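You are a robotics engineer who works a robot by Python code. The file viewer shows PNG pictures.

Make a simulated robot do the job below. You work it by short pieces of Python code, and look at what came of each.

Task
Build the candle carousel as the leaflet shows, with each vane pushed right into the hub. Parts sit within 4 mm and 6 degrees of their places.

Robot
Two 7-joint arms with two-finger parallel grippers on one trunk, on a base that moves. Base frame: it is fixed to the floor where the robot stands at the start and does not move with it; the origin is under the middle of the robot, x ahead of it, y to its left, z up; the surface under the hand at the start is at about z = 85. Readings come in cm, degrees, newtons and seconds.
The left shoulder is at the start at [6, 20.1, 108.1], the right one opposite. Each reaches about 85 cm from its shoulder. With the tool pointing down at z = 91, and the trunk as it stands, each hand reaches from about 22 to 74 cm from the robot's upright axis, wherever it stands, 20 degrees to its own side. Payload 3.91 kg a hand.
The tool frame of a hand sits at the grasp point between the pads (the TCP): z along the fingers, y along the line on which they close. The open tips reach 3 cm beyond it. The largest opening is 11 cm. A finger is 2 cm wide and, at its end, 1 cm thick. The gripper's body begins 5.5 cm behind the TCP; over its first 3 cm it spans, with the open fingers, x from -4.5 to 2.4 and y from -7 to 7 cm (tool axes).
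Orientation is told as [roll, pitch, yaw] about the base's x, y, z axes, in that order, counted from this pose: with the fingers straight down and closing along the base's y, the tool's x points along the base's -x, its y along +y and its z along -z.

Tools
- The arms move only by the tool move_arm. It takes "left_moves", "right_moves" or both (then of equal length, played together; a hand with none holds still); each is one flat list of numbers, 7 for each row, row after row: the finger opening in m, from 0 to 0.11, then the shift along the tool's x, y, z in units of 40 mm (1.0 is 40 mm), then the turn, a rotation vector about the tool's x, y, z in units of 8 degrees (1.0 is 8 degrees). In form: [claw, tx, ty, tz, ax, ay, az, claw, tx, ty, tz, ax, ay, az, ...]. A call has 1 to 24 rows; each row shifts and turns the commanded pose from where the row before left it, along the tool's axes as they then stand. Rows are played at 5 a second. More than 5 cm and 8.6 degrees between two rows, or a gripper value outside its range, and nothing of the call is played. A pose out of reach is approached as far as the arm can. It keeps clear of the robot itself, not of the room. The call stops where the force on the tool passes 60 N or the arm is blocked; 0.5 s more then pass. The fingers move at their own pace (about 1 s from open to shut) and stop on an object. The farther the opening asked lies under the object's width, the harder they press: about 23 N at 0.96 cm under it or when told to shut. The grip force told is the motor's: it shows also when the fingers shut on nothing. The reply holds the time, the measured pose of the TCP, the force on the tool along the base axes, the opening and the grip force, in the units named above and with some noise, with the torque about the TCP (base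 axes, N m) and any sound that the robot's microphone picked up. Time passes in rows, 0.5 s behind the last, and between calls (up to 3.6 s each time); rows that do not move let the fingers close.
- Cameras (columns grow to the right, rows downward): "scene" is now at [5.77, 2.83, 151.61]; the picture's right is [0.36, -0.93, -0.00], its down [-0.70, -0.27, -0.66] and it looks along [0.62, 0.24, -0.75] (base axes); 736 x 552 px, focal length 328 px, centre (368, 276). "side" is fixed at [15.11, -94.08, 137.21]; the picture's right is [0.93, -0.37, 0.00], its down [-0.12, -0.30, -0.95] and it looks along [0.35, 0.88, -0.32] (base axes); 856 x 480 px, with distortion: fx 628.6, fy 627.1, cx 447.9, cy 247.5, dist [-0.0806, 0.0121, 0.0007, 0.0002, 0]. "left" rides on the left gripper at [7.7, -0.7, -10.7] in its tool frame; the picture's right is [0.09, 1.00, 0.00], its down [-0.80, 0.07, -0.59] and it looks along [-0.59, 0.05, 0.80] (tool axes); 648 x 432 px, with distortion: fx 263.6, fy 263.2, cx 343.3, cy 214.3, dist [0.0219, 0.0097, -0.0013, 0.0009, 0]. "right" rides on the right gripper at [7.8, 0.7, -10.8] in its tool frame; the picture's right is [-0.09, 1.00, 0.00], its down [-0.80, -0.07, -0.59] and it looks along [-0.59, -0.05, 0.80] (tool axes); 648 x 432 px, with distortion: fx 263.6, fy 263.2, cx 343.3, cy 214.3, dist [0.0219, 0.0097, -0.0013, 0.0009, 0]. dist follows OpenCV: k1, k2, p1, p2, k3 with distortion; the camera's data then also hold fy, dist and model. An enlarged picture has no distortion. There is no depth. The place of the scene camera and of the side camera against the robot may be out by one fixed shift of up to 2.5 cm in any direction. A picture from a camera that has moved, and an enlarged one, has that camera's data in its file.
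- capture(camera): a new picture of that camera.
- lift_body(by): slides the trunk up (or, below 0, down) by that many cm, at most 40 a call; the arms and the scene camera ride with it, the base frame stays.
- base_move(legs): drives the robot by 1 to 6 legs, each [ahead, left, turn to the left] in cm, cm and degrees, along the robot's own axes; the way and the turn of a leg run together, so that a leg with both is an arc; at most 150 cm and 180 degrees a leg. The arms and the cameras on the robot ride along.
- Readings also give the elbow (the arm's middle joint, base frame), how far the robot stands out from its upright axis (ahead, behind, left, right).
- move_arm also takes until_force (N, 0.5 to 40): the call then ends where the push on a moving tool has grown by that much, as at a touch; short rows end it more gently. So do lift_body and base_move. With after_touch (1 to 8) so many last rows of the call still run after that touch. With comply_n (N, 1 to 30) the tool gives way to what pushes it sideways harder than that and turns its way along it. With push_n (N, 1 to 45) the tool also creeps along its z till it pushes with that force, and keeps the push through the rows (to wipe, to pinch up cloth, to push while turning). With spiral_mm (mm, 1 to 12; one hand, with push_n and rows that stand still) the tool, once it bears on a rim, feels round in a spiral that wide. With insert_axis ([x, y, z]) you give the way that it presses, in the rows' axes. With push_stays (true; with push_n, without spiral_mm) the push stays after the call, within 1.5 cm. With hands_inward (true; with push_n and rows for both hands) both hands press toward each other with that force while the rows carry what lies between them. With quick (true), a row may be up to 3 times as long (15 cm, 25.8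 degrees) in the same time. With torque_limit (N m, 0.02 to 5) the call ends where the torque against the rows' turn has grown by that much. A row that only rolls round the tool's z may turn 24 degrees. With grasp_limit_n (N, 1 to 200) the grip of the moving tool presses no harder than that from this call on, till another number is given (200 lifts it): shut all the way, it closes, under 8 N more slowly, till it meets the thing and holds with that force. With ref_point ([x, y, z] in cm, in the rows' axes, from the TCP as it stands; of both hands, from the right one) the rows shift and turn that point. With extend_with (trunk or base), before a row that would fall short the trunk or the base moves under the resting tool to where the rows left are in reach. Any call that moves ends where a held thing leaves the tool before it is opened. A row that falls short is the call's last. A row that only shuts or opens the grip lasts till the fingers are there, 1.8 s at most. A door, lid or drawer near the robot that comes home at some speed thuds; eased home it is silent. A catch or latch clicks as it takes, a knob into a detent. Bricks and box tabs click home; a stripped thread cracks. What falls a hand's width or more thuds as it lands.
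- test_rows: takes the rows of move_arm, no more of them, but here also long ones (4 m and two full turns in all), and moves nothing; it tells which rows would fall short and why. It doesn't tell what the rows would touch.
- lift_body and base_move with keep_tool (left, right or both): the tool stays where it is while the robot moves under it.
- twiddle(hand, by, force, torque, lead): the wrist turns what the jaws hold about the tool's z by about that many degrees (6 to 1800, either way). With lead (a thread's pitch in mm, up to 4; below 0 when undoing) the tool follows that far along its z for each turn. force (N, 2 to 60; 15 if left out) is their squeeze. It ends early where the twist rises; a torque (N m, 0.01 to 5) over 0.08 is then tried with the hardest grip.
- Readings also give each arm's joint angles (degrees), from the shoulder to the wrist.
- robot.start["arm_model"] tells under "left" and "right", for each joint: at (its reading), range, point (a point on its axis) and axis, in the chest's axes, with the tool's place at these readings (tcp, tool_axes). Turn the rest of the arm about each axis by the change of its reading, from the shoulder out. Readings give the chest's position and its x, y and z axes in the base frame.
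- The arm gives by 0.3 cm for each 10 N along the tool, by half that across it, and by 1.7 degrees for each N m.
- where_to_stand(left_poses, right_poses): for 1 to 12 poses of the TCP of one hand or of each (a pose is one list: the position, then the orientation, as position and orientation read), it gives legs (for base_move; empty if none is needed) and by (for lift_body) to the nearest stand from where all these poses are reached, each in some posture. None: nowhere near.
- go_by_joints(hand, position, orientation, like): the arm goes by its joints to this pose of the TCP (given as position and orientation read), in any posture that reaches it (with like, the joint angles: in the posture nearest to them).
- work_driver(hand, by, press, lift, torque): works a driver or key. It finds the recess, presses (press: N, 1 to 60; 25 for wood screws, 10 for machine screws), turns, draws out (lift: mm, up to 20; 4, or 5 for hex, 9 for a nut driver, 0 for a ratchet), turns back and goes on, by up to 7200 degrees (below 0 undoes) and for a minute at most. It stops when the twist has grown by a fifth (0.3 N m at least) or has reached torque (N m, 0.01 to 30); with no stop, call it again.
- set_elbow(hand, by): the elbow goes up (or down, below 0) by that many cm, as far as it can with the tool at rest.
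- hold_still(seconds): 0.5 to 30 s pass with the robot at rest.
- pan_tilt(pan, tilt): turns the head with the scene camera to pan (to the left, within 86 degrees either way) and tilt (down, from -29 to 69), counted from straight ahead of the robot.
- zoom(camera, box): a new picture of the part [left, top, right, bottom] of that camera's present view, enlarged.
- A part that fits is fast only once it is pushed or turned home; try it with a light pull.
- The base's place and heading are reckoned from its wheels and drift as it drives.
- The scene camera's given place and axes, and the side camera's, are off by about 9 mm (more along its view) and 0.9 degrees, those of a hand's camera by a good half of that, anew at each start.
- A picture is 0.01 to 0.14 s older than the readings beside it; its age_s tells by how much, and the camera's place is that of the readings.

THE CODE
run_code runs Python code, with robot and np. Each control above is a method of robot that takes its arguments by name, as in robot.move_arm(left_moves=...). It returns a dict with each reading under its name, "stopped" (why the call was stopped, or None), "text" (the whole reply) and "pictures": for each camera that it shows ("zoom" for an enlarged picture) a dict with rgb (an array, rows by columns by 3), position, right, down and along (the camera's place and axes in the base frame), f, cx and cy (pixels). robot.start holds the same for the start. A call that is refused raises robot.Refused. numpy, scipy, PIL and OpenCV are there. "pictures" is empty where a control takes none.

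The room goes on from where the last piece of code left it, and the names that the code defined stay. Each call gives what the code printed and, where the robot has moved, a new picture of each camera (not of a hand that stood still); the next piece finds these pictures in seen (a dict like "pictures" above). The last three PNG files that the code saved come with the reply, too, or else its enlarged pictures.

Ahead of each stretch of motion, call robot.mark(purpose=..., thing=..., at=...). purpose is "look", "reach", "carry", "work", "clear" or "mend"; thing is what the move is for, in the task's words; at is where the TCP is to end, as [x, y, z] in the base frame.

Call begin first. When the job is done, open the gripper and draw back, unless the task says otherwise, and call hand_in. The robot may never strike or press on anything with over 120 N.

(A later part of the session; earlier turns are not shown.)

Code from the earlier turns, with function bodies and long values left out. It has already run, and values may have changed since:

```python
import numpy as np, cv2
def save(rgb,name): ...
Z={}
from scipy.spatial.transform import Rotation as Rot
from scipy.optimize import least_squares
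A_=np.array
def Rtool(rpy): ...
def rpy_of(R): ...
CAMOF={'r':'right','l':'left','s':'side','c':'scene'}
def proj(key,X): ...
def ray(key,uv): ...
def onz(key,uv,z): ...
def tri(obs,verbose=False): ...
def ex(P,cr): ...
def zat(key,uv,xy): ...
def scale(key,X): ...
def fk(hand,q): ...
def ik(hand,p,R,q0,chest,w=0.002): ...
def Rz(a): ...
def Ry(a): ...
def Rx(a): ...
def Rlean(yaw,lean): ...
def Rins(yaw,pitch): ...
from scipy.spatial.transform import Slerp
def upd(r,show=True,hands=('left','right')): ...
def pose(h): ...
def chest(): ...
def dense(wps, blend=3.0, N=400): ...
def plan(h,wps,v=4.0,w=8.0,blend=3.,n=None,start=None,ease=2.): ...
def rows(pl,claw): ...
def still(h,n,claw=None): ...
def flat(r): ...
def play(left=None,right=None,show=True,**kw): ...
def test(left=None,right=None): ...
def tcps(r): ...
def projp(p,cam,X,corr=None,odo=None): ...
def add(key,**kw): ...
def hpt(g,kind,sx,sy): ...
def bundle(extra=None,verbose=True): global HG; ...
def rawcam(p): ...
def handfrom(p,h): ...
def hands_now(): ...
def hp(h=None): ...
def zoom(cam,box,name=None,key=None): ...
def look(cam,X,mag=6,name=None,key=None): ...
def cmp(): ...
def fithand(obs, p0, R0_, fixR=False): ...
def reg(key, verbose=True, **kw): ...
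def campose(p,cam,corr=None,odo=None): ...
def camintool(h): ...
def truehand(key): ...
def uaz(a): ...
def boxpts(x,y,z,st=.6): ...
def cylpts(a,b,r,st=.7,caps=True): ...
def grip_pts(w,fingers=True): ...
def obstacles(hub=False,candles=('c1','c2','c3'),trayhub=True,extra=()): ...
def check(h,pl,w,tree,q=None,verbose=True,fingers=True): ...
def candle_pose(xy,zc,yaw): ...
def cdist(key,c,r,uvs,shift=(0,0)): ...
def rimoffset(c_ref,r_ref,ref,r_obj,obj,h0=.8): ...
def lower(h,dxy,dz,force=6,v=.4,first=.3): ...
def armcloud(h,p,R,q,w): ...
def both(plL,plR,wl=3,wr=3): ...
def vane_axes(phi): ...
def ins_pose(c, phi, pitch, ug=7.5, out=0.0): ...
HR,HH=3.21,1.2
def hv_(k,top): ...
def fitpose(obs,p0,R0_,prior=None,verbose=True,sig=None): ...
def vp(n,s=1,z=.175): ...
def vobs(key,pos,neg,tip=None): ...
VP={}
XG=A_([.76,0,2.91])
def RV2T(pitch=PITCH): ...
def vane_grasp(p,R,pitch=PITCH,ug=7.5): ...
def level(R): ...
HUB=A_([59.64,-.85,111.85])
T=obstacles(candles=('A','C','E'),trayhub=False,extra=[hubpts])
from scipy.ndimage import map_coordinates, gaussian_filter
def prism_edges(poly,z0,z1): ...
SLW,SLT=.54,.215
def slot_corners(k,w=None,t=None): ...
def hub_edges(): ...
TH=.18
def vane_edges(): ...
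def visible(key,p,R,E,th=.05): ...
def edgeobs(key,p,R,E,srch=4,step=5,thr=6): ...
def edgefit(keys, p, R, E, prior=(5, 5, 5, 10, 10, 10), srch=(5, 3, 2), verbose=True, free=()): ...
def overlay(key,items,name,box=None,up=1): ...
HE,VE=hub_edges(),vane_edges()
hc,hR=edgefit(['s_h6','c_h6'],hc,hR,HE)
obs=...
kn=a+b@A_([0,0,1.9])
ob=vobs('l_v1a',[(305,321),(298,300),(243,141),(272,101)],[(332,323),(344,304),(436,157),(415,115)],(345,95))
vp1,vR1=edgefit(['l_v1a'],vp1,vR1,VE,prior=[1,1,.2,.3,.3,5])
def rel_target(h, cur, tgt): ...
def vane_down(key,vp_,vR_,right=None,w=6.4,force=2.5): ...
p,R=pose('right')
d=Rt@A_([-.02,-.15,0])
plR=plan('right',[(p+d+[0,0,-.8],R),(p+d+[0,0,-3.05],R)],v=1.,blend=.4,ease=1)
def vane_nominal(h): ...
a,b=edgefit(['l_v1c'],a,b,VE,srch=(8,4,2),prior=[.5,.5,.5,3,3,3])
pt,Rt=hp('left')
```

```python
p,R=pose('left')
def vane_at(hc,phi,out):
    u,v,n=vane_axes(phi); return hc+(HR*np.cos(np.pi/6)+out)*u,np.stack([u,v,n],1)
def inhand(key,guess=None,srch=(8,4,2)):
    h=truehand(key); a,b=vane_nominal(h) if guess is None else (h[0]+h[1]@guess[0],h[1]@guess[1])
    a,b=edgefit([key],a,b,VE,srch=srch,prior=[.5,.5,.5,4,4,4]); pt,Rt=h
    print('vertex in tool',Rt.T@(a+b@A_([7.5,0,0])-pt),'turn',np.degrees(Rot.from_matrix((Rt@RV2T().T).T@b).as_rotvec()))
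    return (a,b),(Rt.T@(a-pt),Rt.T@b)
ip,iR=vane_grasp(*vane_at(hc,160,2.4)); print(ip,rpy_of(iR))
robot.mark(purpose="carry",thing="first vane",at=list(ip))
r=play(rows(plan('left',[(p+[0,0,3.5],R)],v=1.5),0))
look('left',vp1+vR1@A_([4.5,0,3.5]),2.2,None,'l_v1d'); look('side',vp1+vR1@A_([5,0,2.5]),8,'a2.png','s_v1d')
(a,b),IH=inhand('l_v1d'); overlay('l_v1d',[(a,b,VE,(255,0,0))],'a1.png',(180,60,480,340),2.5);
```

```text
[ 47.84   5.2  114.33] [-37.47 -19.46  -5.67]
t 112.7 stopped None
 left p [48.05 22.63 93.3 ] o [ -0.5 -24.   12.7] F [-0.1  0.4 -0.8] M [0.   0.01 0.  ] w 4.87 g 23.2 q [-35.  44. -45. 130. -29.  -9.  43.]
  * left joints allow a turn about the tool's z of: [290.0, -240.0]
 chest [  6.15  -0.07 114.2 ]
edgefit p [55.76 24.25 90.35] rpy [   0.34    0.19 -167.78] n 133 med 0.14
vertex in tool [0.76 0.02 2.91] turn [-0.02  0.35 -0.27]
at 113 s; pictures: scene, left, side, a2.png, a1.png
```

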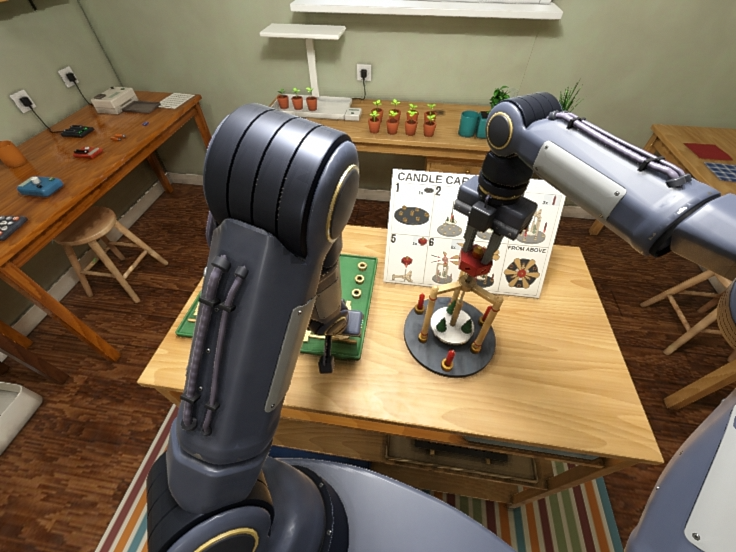

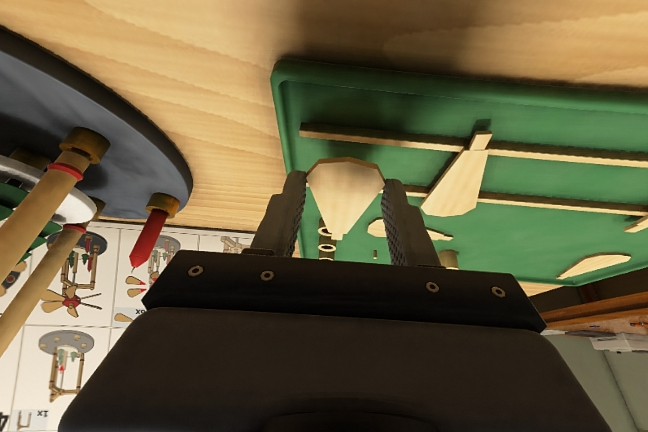

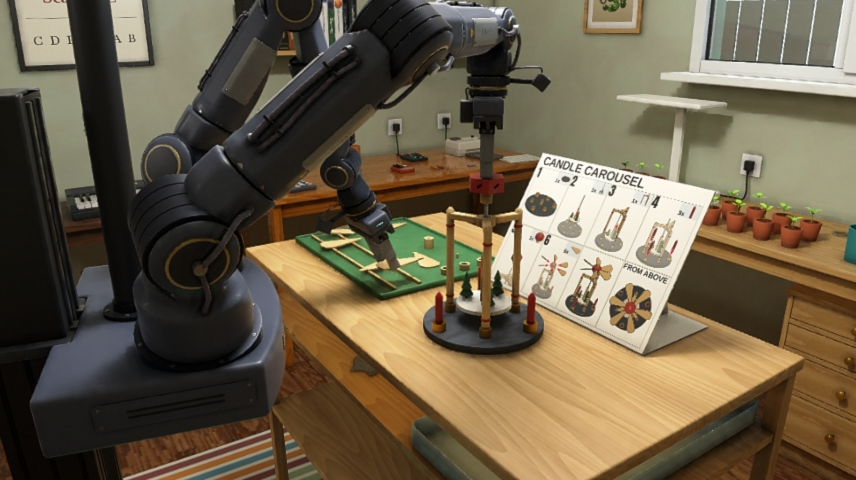

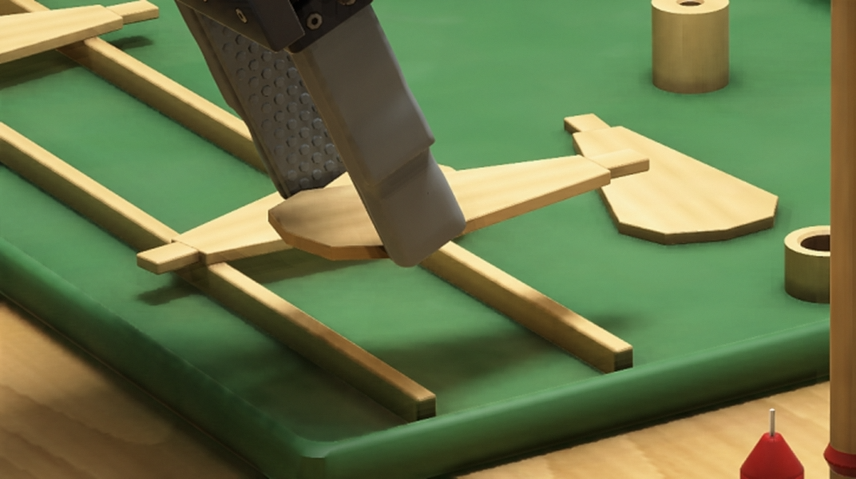

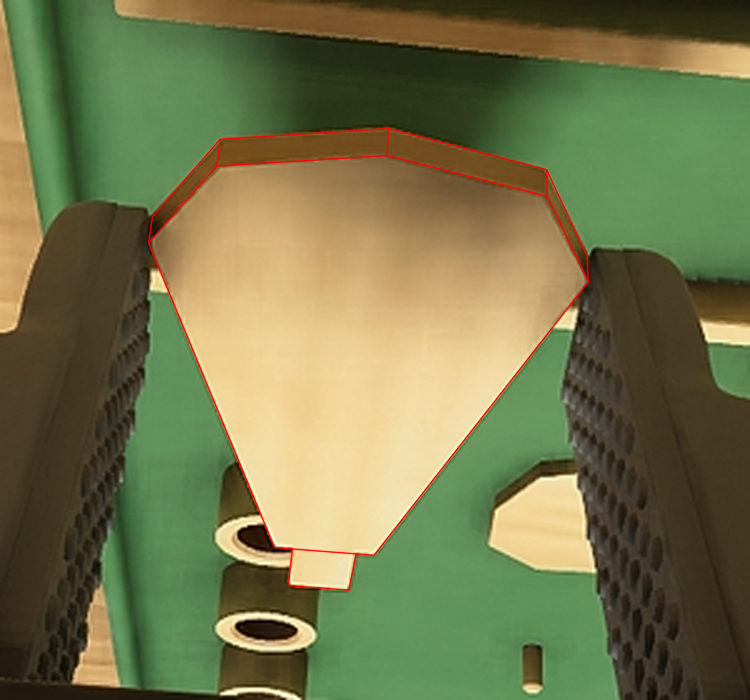

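```python
VPTS=A_([[u,s*np.interp(u,[-1.4,-.01,0,7.5,8.9,9.3],[.5,.5,.78,2.47,1.72,0]),0] for u in np.arange(-1.4,9.31,.4) for s in (-1,-.5,0,.5,1)])
def vanegap(pl,IH,T):
    print('vane gap',np.round([T.query((VPTS@IH[1].T+IH[0])@R.T+p)[0].min() for p,R in pl],1))
def tool_for(vpose,IH):
    Rt=vpose[1]@IH[1].T; return vpose[0]-Rt@IH[0],Rt
ip,iR=tool_for(vane_at(hc,160,2.4),IH)
pl=plan('left',[([45.5,19,105],Slerp([0,1],Rot.from_matrix([R,iR]))(.45).as_matrix()),(ip+4*uaz(160)+[0,1,0],iR),(ip,iR)],v=3.4,w=7,blend=2.5)
check('left',pl,4.9,T); vanegap(pl,IH,T); both(pl,[pose('right')],4.9,3); test(rows(pl,0))
```

```text
left hand gap [11.3 11.3 11.1 11.1 11.7 11.8 10.6  9.7  9.9  9.7  8.2  6.4  5.9] arm gap 17.2 low 90.1 ik 0.05 q [-11.  12.   4. 115.  24.  39. -17.]
vane gap [13.2 13.2 13.5 14.2 13.1 11.4  8.6  5.6  3.4  3.8  3.5  1.3  0.6]
arms gap [18.7 18.8 18.3 16.8 16.  15.  13.8 12.6 11.8 11.3  9.6  7.4  6.6]
12 rows; every row is in reach
at 113 s; pictures: scene, side
```

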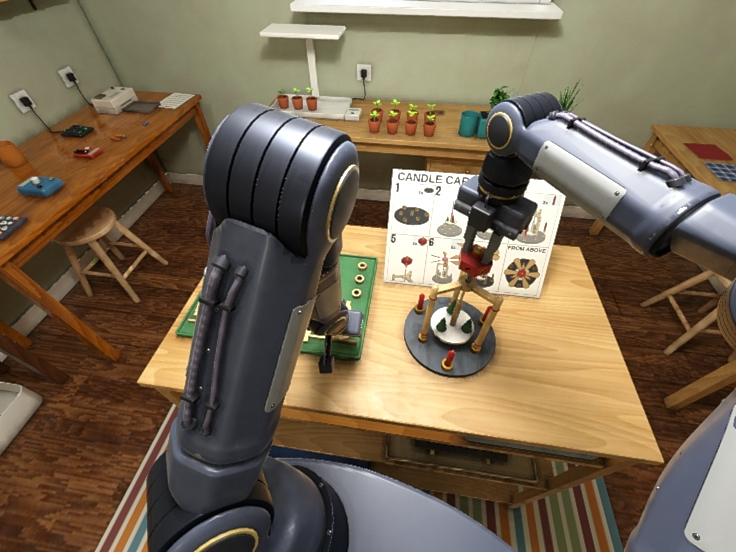

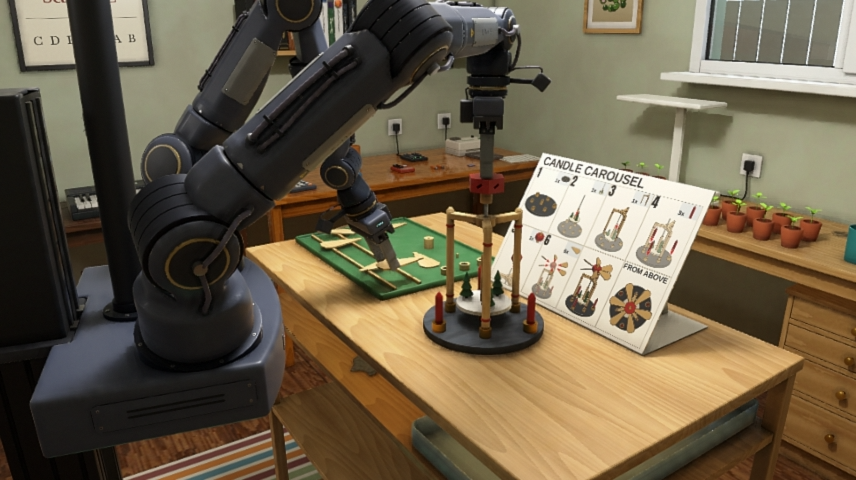

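```python
Lr=rows(pl,0)+still('left',2,0)
r=play(Lr,still('right',len(Lr)-3,3.0)+still('right',3,0)); cmp()
def shots(tag):
    sl=hc+2.78*uaz(160)
    look('left',sl+1.2*uaz(160)+[0,0,-.0],5,None,'l_'+tag); look('left',sl+5*uaz(160),2.0,None,'l_'+tag+'w')
    look('side',sl+2.5*uaz(160),6,None,'s_'+tag); look('scene',sl+2*uaz(160),6,None,'c_'+tag)
shots('n1')
save(Z['l_n1']['rgb'],'a1.png'); save(Z['s_n1']['rgb'],'a2.png'); save(Z['c_n1']['rgb'],'a3.png')
```

```text
t 115.6 stopped None
 left p [ 47.79   5.2  114.41] o [-37.  -19.   -5.6] F [ 0.5 -0.6 -0.1] M [-0.02 -0.02 -0.02] w 4.84 g 23.4 q [  6.  14.  23. 114.  17.  37. -12.]
 right p [ 59.67  -0.68 116.32] o [ -0.2  -0.2 155.9] F [-0.3  0.1 -0.1] M [0.03 0.01 0.03] w 1.67 g 23.0 q [ -11.   51.   39.   60.  -44.   92. -110.]
  * left_mean force: [0.29, -0.07, -0.28]
  * right_mean force: [-0.05, 0.2, 0.51]
  * left joints allow a turn about the tool's z of: [230.0, -200.0]
  * right joints allow a turn about the tool's z of: [320.0, -70.0]
 chest [  6.14  -0.04 114.2 ]
left cam-derived [ 48.     5.13 114.3 ] [-36.99 -19.02  -5.66] minus reading [ 0.21 -0.07 -0.11]
right cam-derived [ 59.45  -0.55 116.27] [ -0.11  -0.14 155.99] minus reading [-0.22  0.13 -0.05]
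at 116 s; pictures: scene, right, left, side, a1.png, a2.png, a3.png
```

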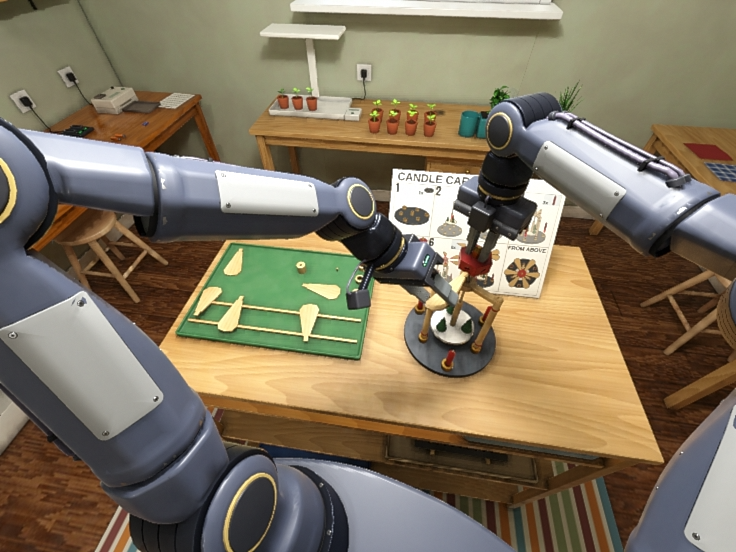

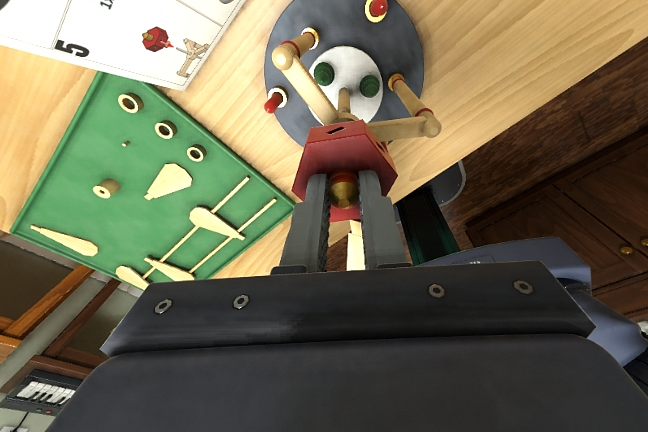

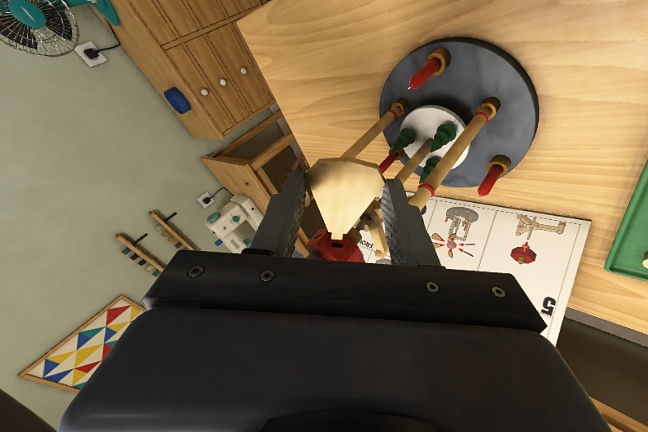

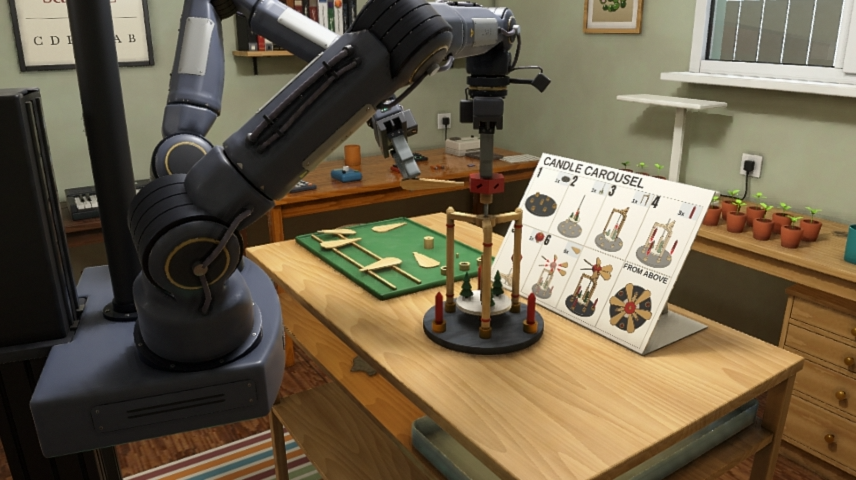

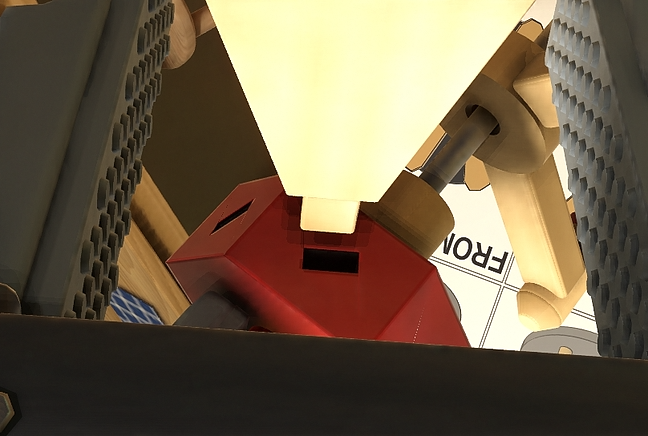

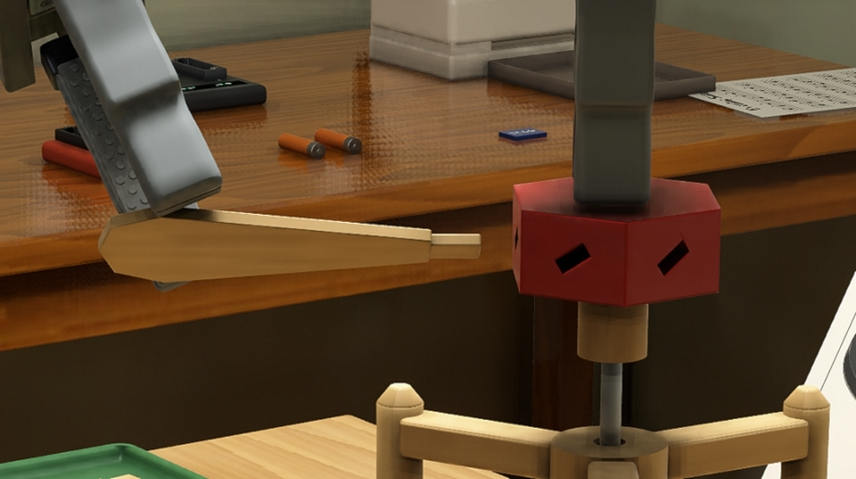

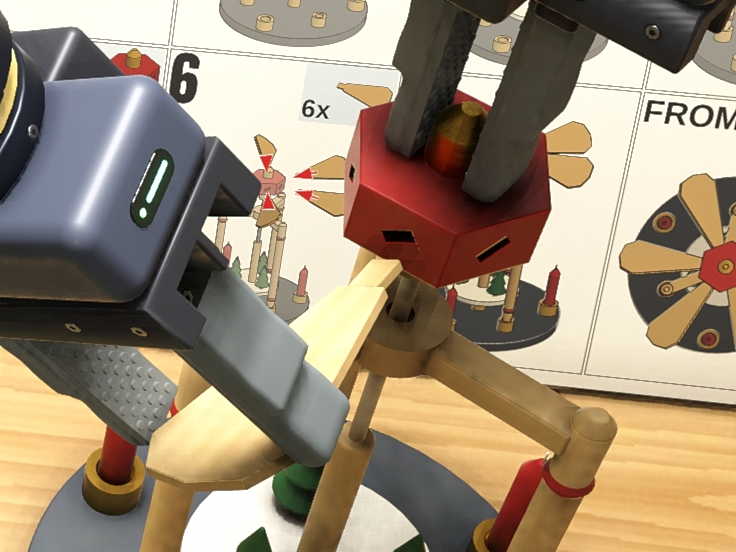

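```python
def Rv_(x): return Rot.from_rotvec(np.radians(x)).as_matrix()
def coarse(key,p,R,E,rad=14):
    img=gaussian_filter(Z[key]['rgb'].astype(float),(1,1,0)); gx=np.gradient(img,axis=1); gy=np.gradient(img,axis=0); H,W=img.shape[:2]
    P=[];N=[]
    for a,b in visible(key,p,R,E):
        ua,ub=proj(key,[p+R@a,p+R@b]); L=np.linalg.norm(ub-ua)
        if L<6: continue
        t=(ub-ua)/L
        for s in np.linspace(.1,.9,int(np.clip(L/5,2,12))): P.append(ua+s*(ub-ua)); N.append([t[1],-t[0]])
    P,N=A_(P),A_(N); best=(-1,None)
    for dx in range(-rad,rad+1):
        for dy in range(-rad,rad+1):
            q=np.floor(P+[dx,dy]).astype(int); ok=(q[:,0]>=0)&(q[:,0]<W)&(q[:,1]>=0)&(q[:,1]<H); q=q[ok]
            g=np.linalg.norm(gx[q[:,1],q[:,0]]*N[ok,:1]+gy[q[:,1],q[:,0]]*N[ok,1:],axis=1)
            sc=np.minimum(g,10).sum()
            if sc>best[0]: best=(sc,A_([dx,dy],float))
    return best[1]
def shiftpose(keys,p,R,E,rad=12,prior=.5):
    tg={k:proj(k,p)[0]+coarse(k,p,R,E,rad) for k in keys}
    s=least_squares(lambda x:np.concatenate([proj(k,p+x)[0]-tg[k] for k in keys]+[x/prior]),np.zeros(3)); return p+s.x
def jointfit(tag,hub,IH,phi=160,hubE=None,vaneE=None):
    s,c,l,lw='s_'+tag,'c_'+tag,'l_'+tag,'l_'+tag+'w'; hubE=hubE or HE; vaneE=vaneE or VE
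    for k in (s,c,l,lw): Z[k].pop('dc',None)
    h0,hR0=hub; h0=shiftpose([s,c],h0,hR0,hubE); h0,hR0=edgefit([s,c],h0,hR0,hubE,verbose=False,prior=(1,1,1,2,2,5))
    (a,b),IH=inhand(lw,IH,srch=(6,3,2))
    a2=shiftpose([s,c],a,b,vaneE,rad=16)
    C,Rc=campose(Z[l],'left'); dc=np.concatenate([Rc.T@(a2-a),np.zeros(3)]); Z[l]['dc']=Z[lw]['dc']=dc
    x=np.concatenate([np.zeros(12),dc,np.zeros(2)])
    def unpack(x):
        Z[l]['dc']=Z[lw]['dc']=x[12:18]; Z[c]['dc']=A_([0,0,0,x[18],x[19],0])
        return (h0+x[:3],Rv_(x[3:6])@hR0),(a2+x[6:9],Rv_(x[9:12])@b)
    sh=coarse(l,h0,hR0,hubE,12)
    for it,sr in enumerate((5,3,2,2)):
        Hh,Vv=unpack(x); ob=[]
        for k in (s,c,l,lw):
            for j,(P_,E) in enumerate(((Hh,hubE),(Vv,vaneE))):
                if k==lw and j==0: continue
                if it==0 and k==l and j==0:
                    cx,cy=Z[l]['cx'],Z[l]['cy']; Z[l]['cx']+=sh[0]; Z[l]['cy']+=sh[1]; v=edgeobs(k,*P_,E,3); Z[l]['cx'],Z[l]['cy']=cx,cy
                else: v=edgeobs(k,*P_,E,sr)
                if v: ob.append((k,j,[A_([o[i] for o in v]) for i in range(4)]))
        def f(x):
            PP=unpack(x)
            return np.concatenate([((proj(k,PP[j][0]+X@PP[j][1].T)-uv)*nn).sum(1)*w for k,j,(X,uv,nn,w) in ob]+[x/A_([1,1,1,1,1,3,1,1,1,3,3,3,.3,.3,.3,.3,.3,.3,.02,.02])])
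        so=least_squares(f,x,loss='cauchy',f_scale=.7 if it else 2.); x=so.x
    Hh,Vv=unpack(x)
    k=int(np.round((phi-np.degrees(np.arctan2(Hh[1][1,0],Hh[1][0,0])))/60))
    S=Hh[1]@np.stack(vane_axes(60*k),1); sc=Hh[0]+S[:,0]*HR*np.cos(np.pi/6)
    tab=Vv[0]+Vv[1]@A_([-1.39,0,0]); e=S.T@(tab-sc); ang=np.degrees(Rot.from_matrix(S.T@Vv[1]).as_rotvec())
    print('hub',Hh[0],Rot.from_matrix(Hh[1]).as_euler('xyz',degrees=True),'med',np.median(np.abs(so.fun[:-20])).round(2))
    print('tab in slot (out,across,normal)',np.round(e,3),'turn about these',ang)
    ims=[]
    for key,half in ((l,110),(s,90),(c,80)):
        u,v=proj(key,(tab+sc)/2)[0]; im=overlay(key,[(*Hh,hubE,(0,255,255)),(*Vv,vaneE,(0,0,255))],None,(u-half,v-half,u+half,v+half),480/(2*half)); ims.append(cv2.resize(im,(480,480)))
    save(np.concatenate(ims,1),'a1.png')
    return dict(hub=Hh,vane=Vv,S=S,sc=sc,e=e,ang=ang,IH=IH,hand=truehand(l),tab=tab)
J=jointfit('n1',(hc,hR),IH)
```

```text
edgefit p [ 54.92   0.85 111.81] rpy [ 34.5   -0.19 160.15] n 121 med 0.14
vertex in tool [0.78 0.02 2.92] turn [-0.16  0.27 -0.22]
hub [ 59.61  -1.   111.96] [ -0.33   0.04 159.77] med 0.2
tab in slot (out,across,normal) [ 1.07  0.15 -0.28] turn about these [ 0.11 -0.41  0.29]
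at 116 s; pictures: a1.png
```

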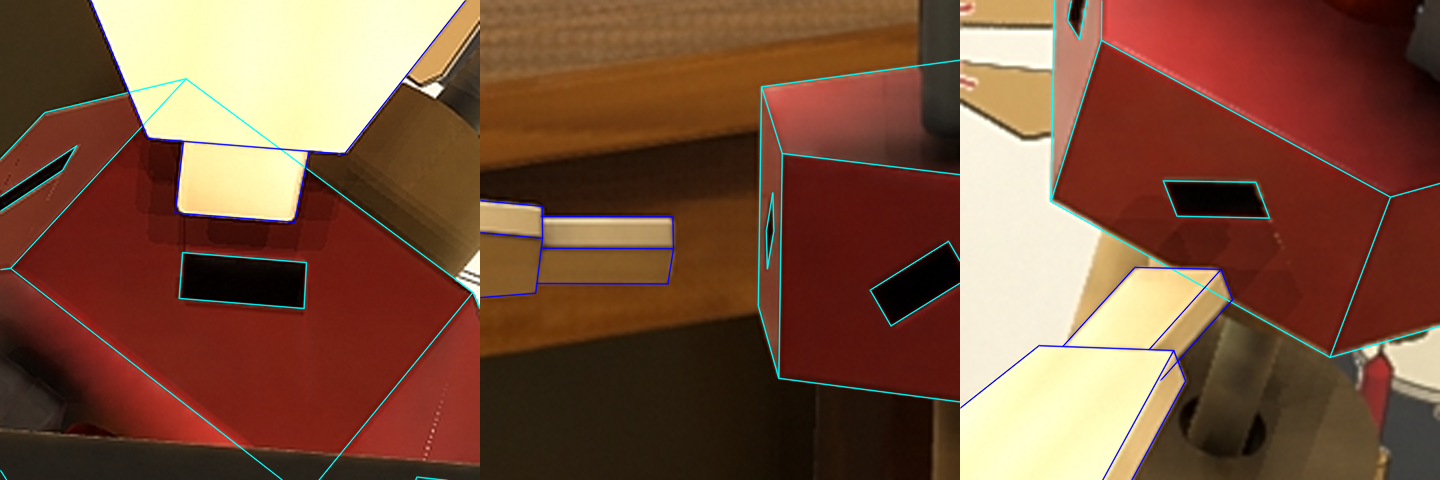

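```python
def slotmove(J,out,turn=False,n=3,tail=2):
    S,e=J['S'],J['e']; d=S@A_([out-e[0],-e[1],-e[2]]); pt,Rt=J['hand']
    dR=Rv_(-S@J['ang']) if turn else np.eye(3)
    p2=J['tab']+d+dR@(pt-J['tab'])
    pl=plan('left',[(p2,dR@Rt)],n=n,start=(pt,Rt),ease=0)
    return rows(pl,0)+still('left',tail,0)
robot.mark(purpose="work",thing="first vane",at=list(pose('left')[0]-2.45*uaz(160)))
r=play(slotmove(J,.25)); shots('n2'); J=jointfit('n2',J['hub'],J['IH'])
```

```text
t 116.7 stopped None
 left p [ 48.74   5.06 114.55] o [-37.  -19.   -5.6] F [-0.2 -0.6 -0.3] M [ 0.03 -0.01  0.  ] w 4.84 g 22.2 q [  6.  15.  22. 112.  16.  38. -11.]
  * left_mean force: [0.29, -0.29, 0.1]
  * right_mean force: [0.64, -0.39, -0.31]
  * left joints allow a turn about the tool's z of: [230.0, -200.0]
 chest [  6.14  -0.04 114.2 ]
edgefit p [ 55.64   0.75 111.95] rpy [ 34.06  -0.29 160.23] n 114 med 0.18
vertex in tool [0.78 0.02 2.93] turn [-0.53  0.33 -0.23]
hub [ 59.62  -1.   111.97] [ -0.3    0.09 159.76] med 0.21
tab in slot (out,across,normal) [ 0.21  0.05 -0.06] turn about these [ 0.05 -0.44  0.37]
at 117 s; pictures: scene, left, side, a1.png
```

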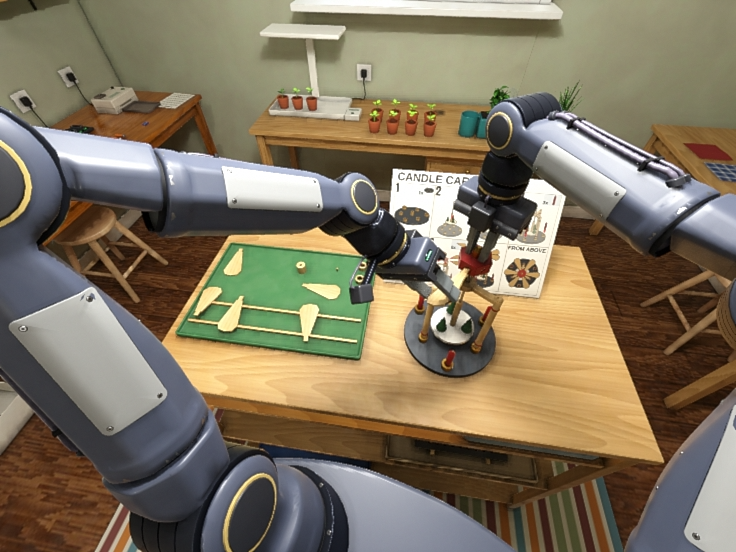

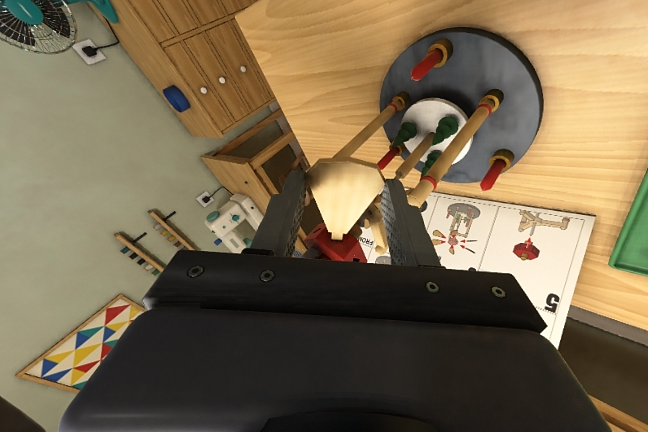

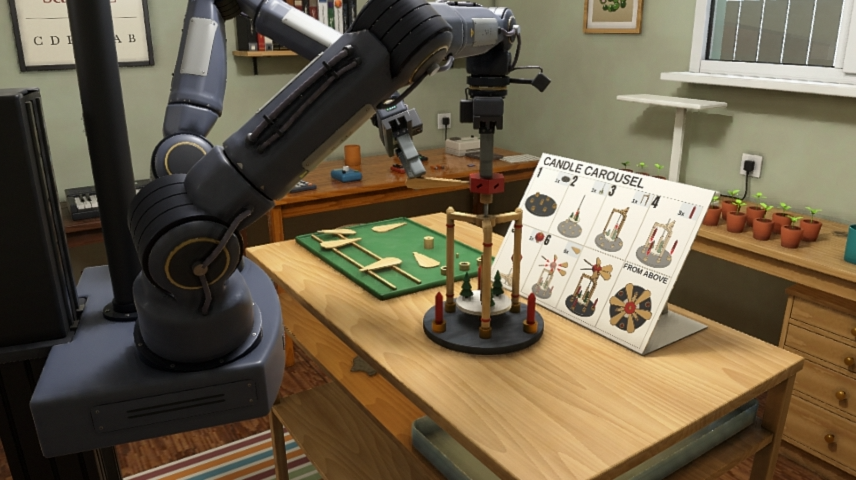

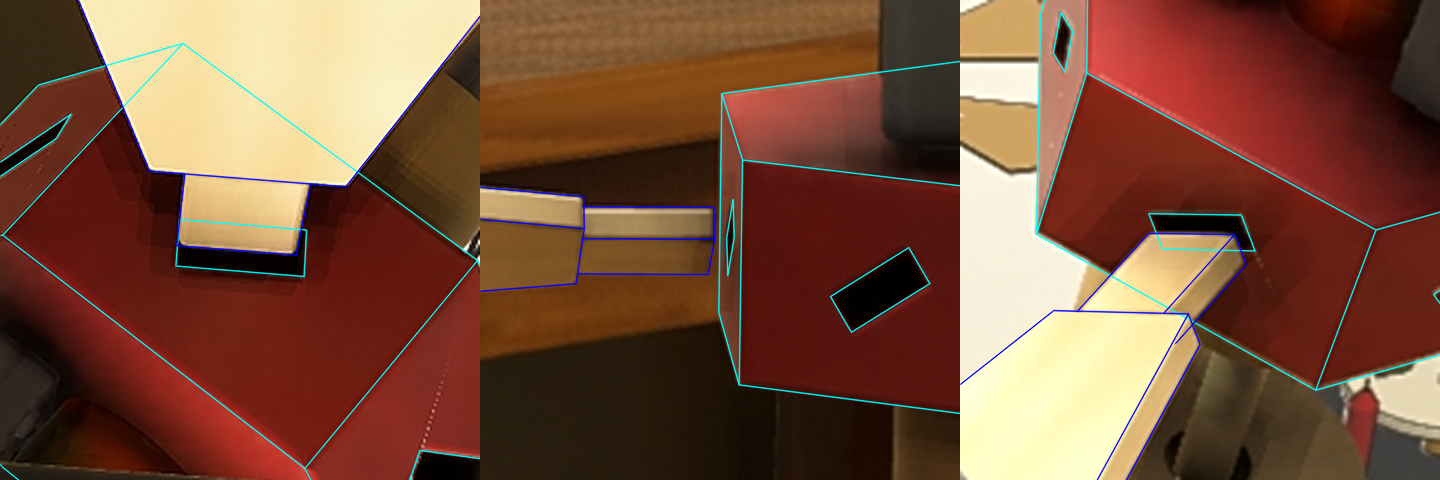

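```python
def feed(J,depth,step=.15):
    ax=J['hand'][1].T@(-J['S'][:,0]); n=int(np.ceil(depth/step))
    return [[0.]+list(ax*depth/n/4)+[0,0,0] for _ in range(n)]
r=play(slotmove(J,.15,n=1,tail=1)+feed(J,.75),until_force=3)
shots('n3'); J=jointfit('n3',J['hub'],J['IH'])
```

```text
t 118.4 stopped None
 left p [ 49.54   4.79 114.6 ] o [-37.  -18.8  -5.6] F [ 0.8 -0.4  0.2] M [ 0.01 -0.02  0.01] w 4.84 g 22.9 q [  5.  17.  22. 111.  15.  38. -10.]
  * left joints allow a turn about the tool's z of: [230.0, -200.0]
 chest [  6.15  -0.05 114.2 ]
edgefit p [ 56.64   0.47 112.07] rpy [ 34.37  -0.27 160.15] n 118 med 0.18
vertex in tool [0.76 0.02 2.94] turn [-0.23  0.34 -0.21]
hub [ 59.64  -0.97 111.96] [ -0.31   0.06 159.62] med 0.22
tab in slot (out,across,normal) [-0.63  0.03  0.02] turn about these [ 0.09 -0.39  0.5 ]
at 118 s; pictures: scene, left, side, a1.png
```

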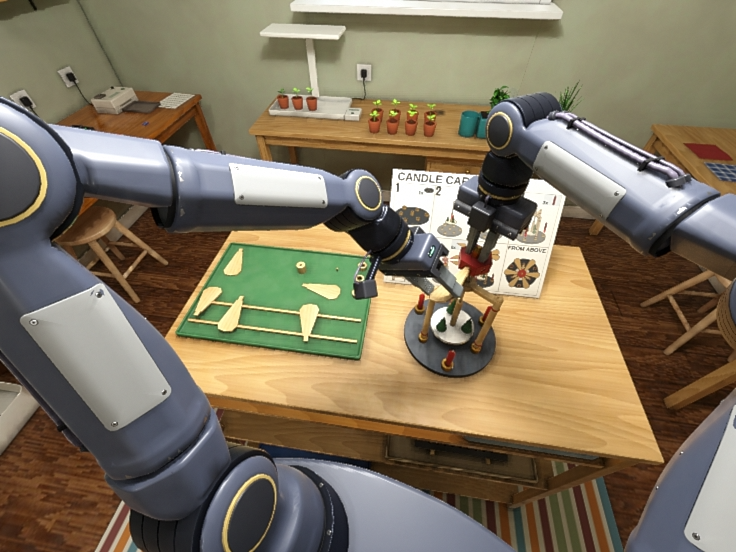

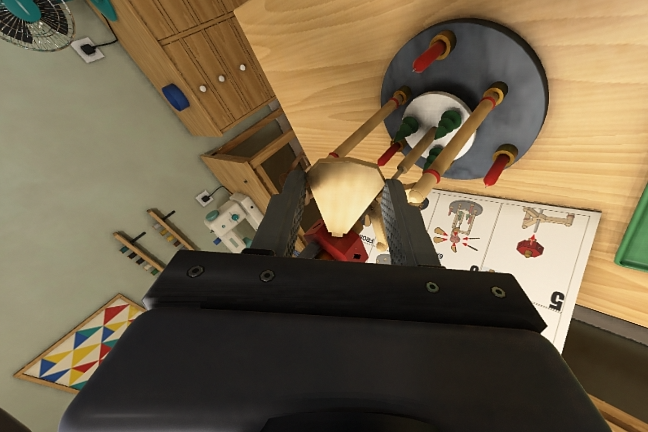

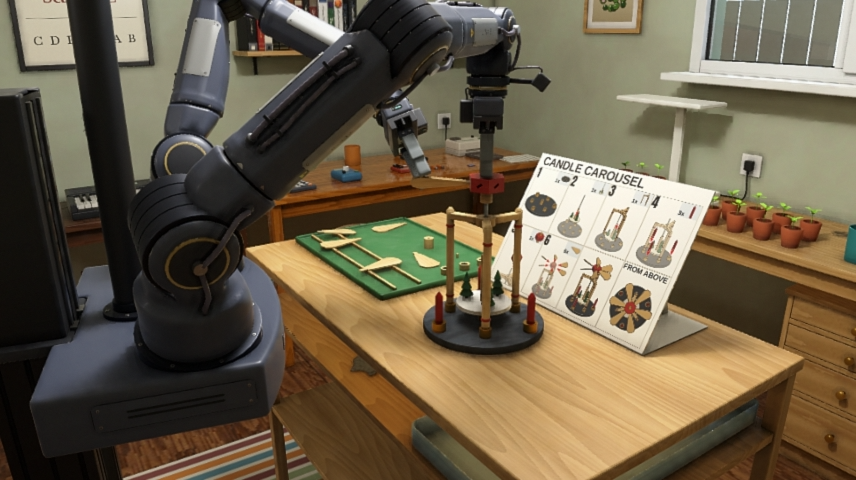

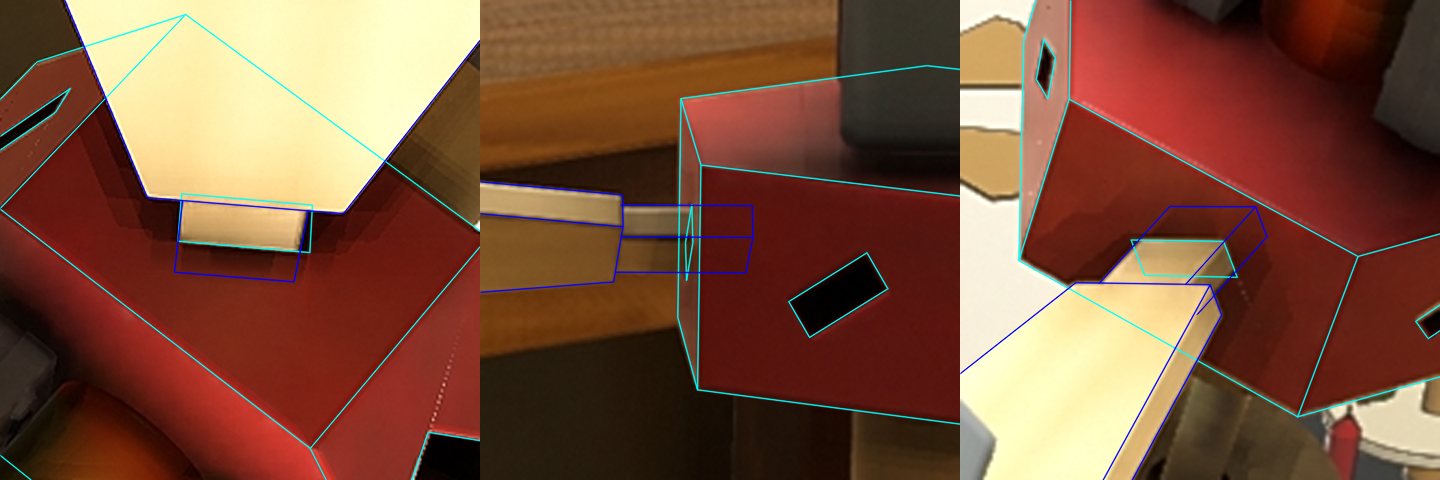

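```python
r=play(feed(J,1.3,.13),until_force=5); print('right F',r['right_force'])
shots('n4'); J=jointfit('n4',J['hub'],J['IH'])
```

```text
t 121.0 stopped stopped in row 10 (left hand): the force on the tool changed by as much as was asked; the commanded pose now lies on the row's line, as far along as the tool got
 left p [ 50.43   4.58 114.6 ] o [-37.1 -19.   -5.7] F [-0.5 -0.7 -0.4] M [0.02 0.   0.05] w 4.84 g 23.2 q [  5.  18.  22. 109.  14.  38. -10.]
  * left joints allow a turn about the tool's z of: [230.0, -200.0]
  * stopped in row 10 (left hand): the force on the tool changed by as much as was asked; the commanded pose now lies on the row's line, as far along as the tool got
 chest [  6.15  -0.05 114.2 ]
right F [0.0, -0.1, 0.0]
edgefit p [ 57.36   0.14 111.98] rpy [ 34.42  -0.42 159.89] n 120 med 0.17
vertex in tool [0.76 0.02 2.95] turn [-0.21  0.17 -0.2 ]
hub [ 59.78  -1.06 111.94] [ -0.25   0.27 159.7 ] med 0.24
tab in slot (out,across,normal) [-1.39  0.02  0.01] turn about these [ 0.05 -0.8   0.4 ]
at 121 s; pictures: scene, left, side, a1.png
```

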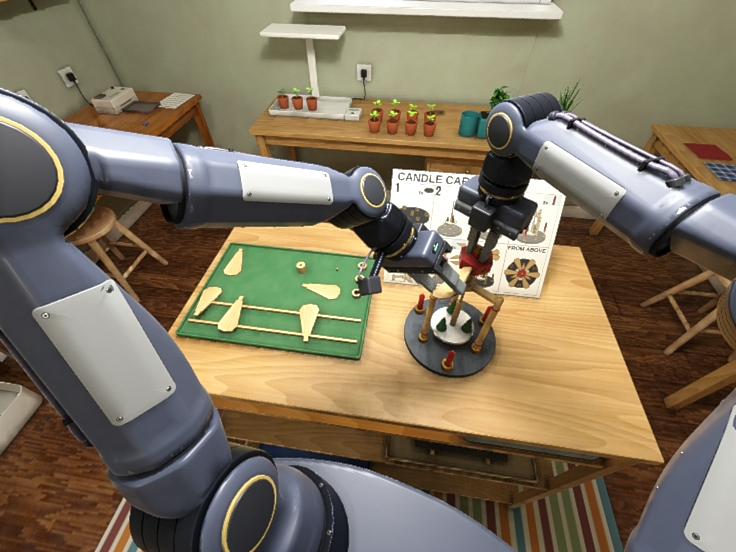

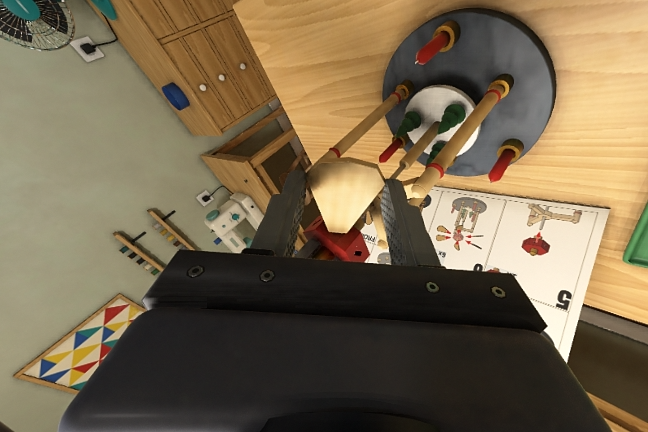

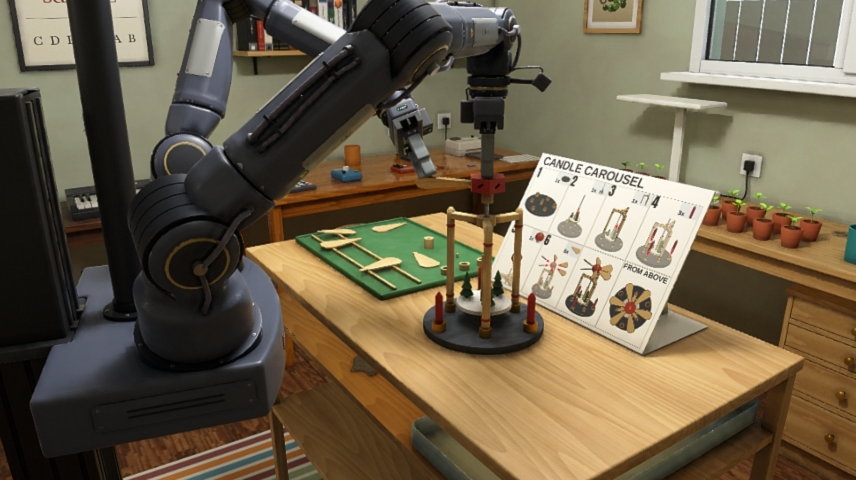

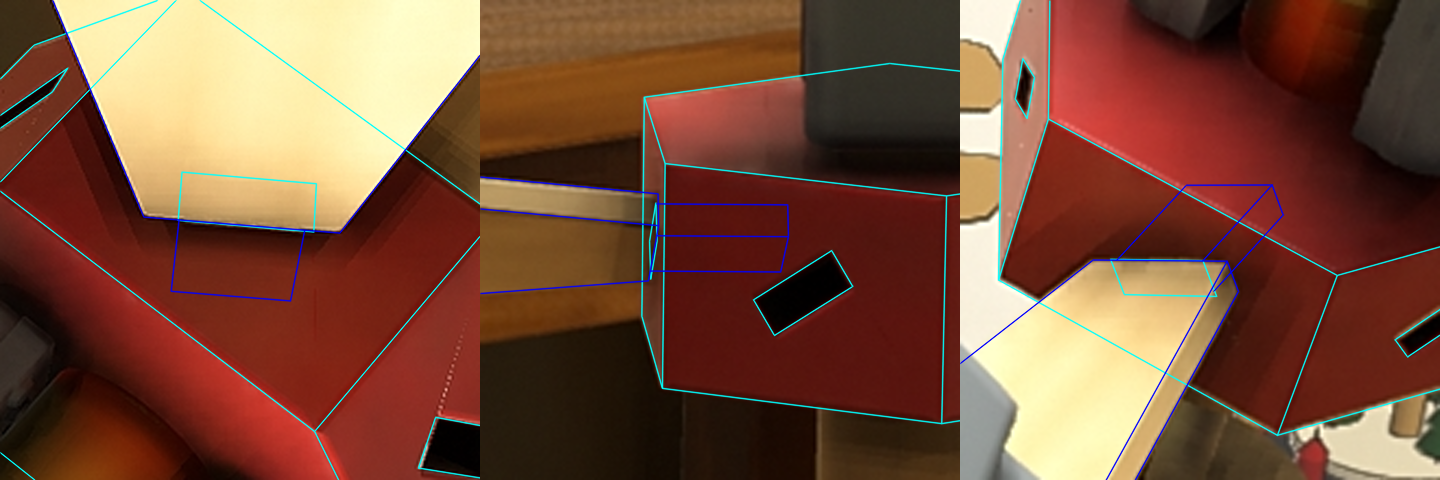

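```python
def pull(J,dist,n=4):
    ax=J['hand'][1].T@(J['S'][:,0]); return [[0.]+list(ax*dist/n/4)+[0,0,0] for _ in range(n)]
r=play(pull(J,.4)+still('left',3,0),until_force=4); print('right F',r['right_force'])
shots('n5'); J=jointfit('n5',J['hub'],J['IH'])
```

```text
t 122.5 stopped None
 left p [ 49.98   4.57 114.55] o [-37.  -19.1  -5.7] F [-0.5  0.6  1.2] M [ 0.04 -0.02  0.05] w 4.84 g 23.1 q [  5.  18.  22. 110.  15.  38. -10.]
  * left_mean force: [0.18, 0.23, -0.12]
  * right_mean force: [-0.77, -0.4, -0.02]
  * left joints allow a turn about the tool's z of: [230.0, -200.0]
 chest [  6.14  -0.04 114.2 ]
right F [0.6, -1.1, -0.6]
edgefit p [ 57.07   0.31 112.15] rpy [ 34.54  -0.46 159.73] n 116 med 0.19
vertex in tool [0.76 0.02 2.96] turn [-0.15 -0.12 -0.22]
hub [ 59.77  -1.04 111.98] [ -0.22   0.26 159.7 ] med 0.23
tab in slot (out,across,normal) [-1.05  0.03  0.  ] turn about these [ 0.11 -1.05  0.35]
at 123 s; pictures: scene, left, side, a1.png
```

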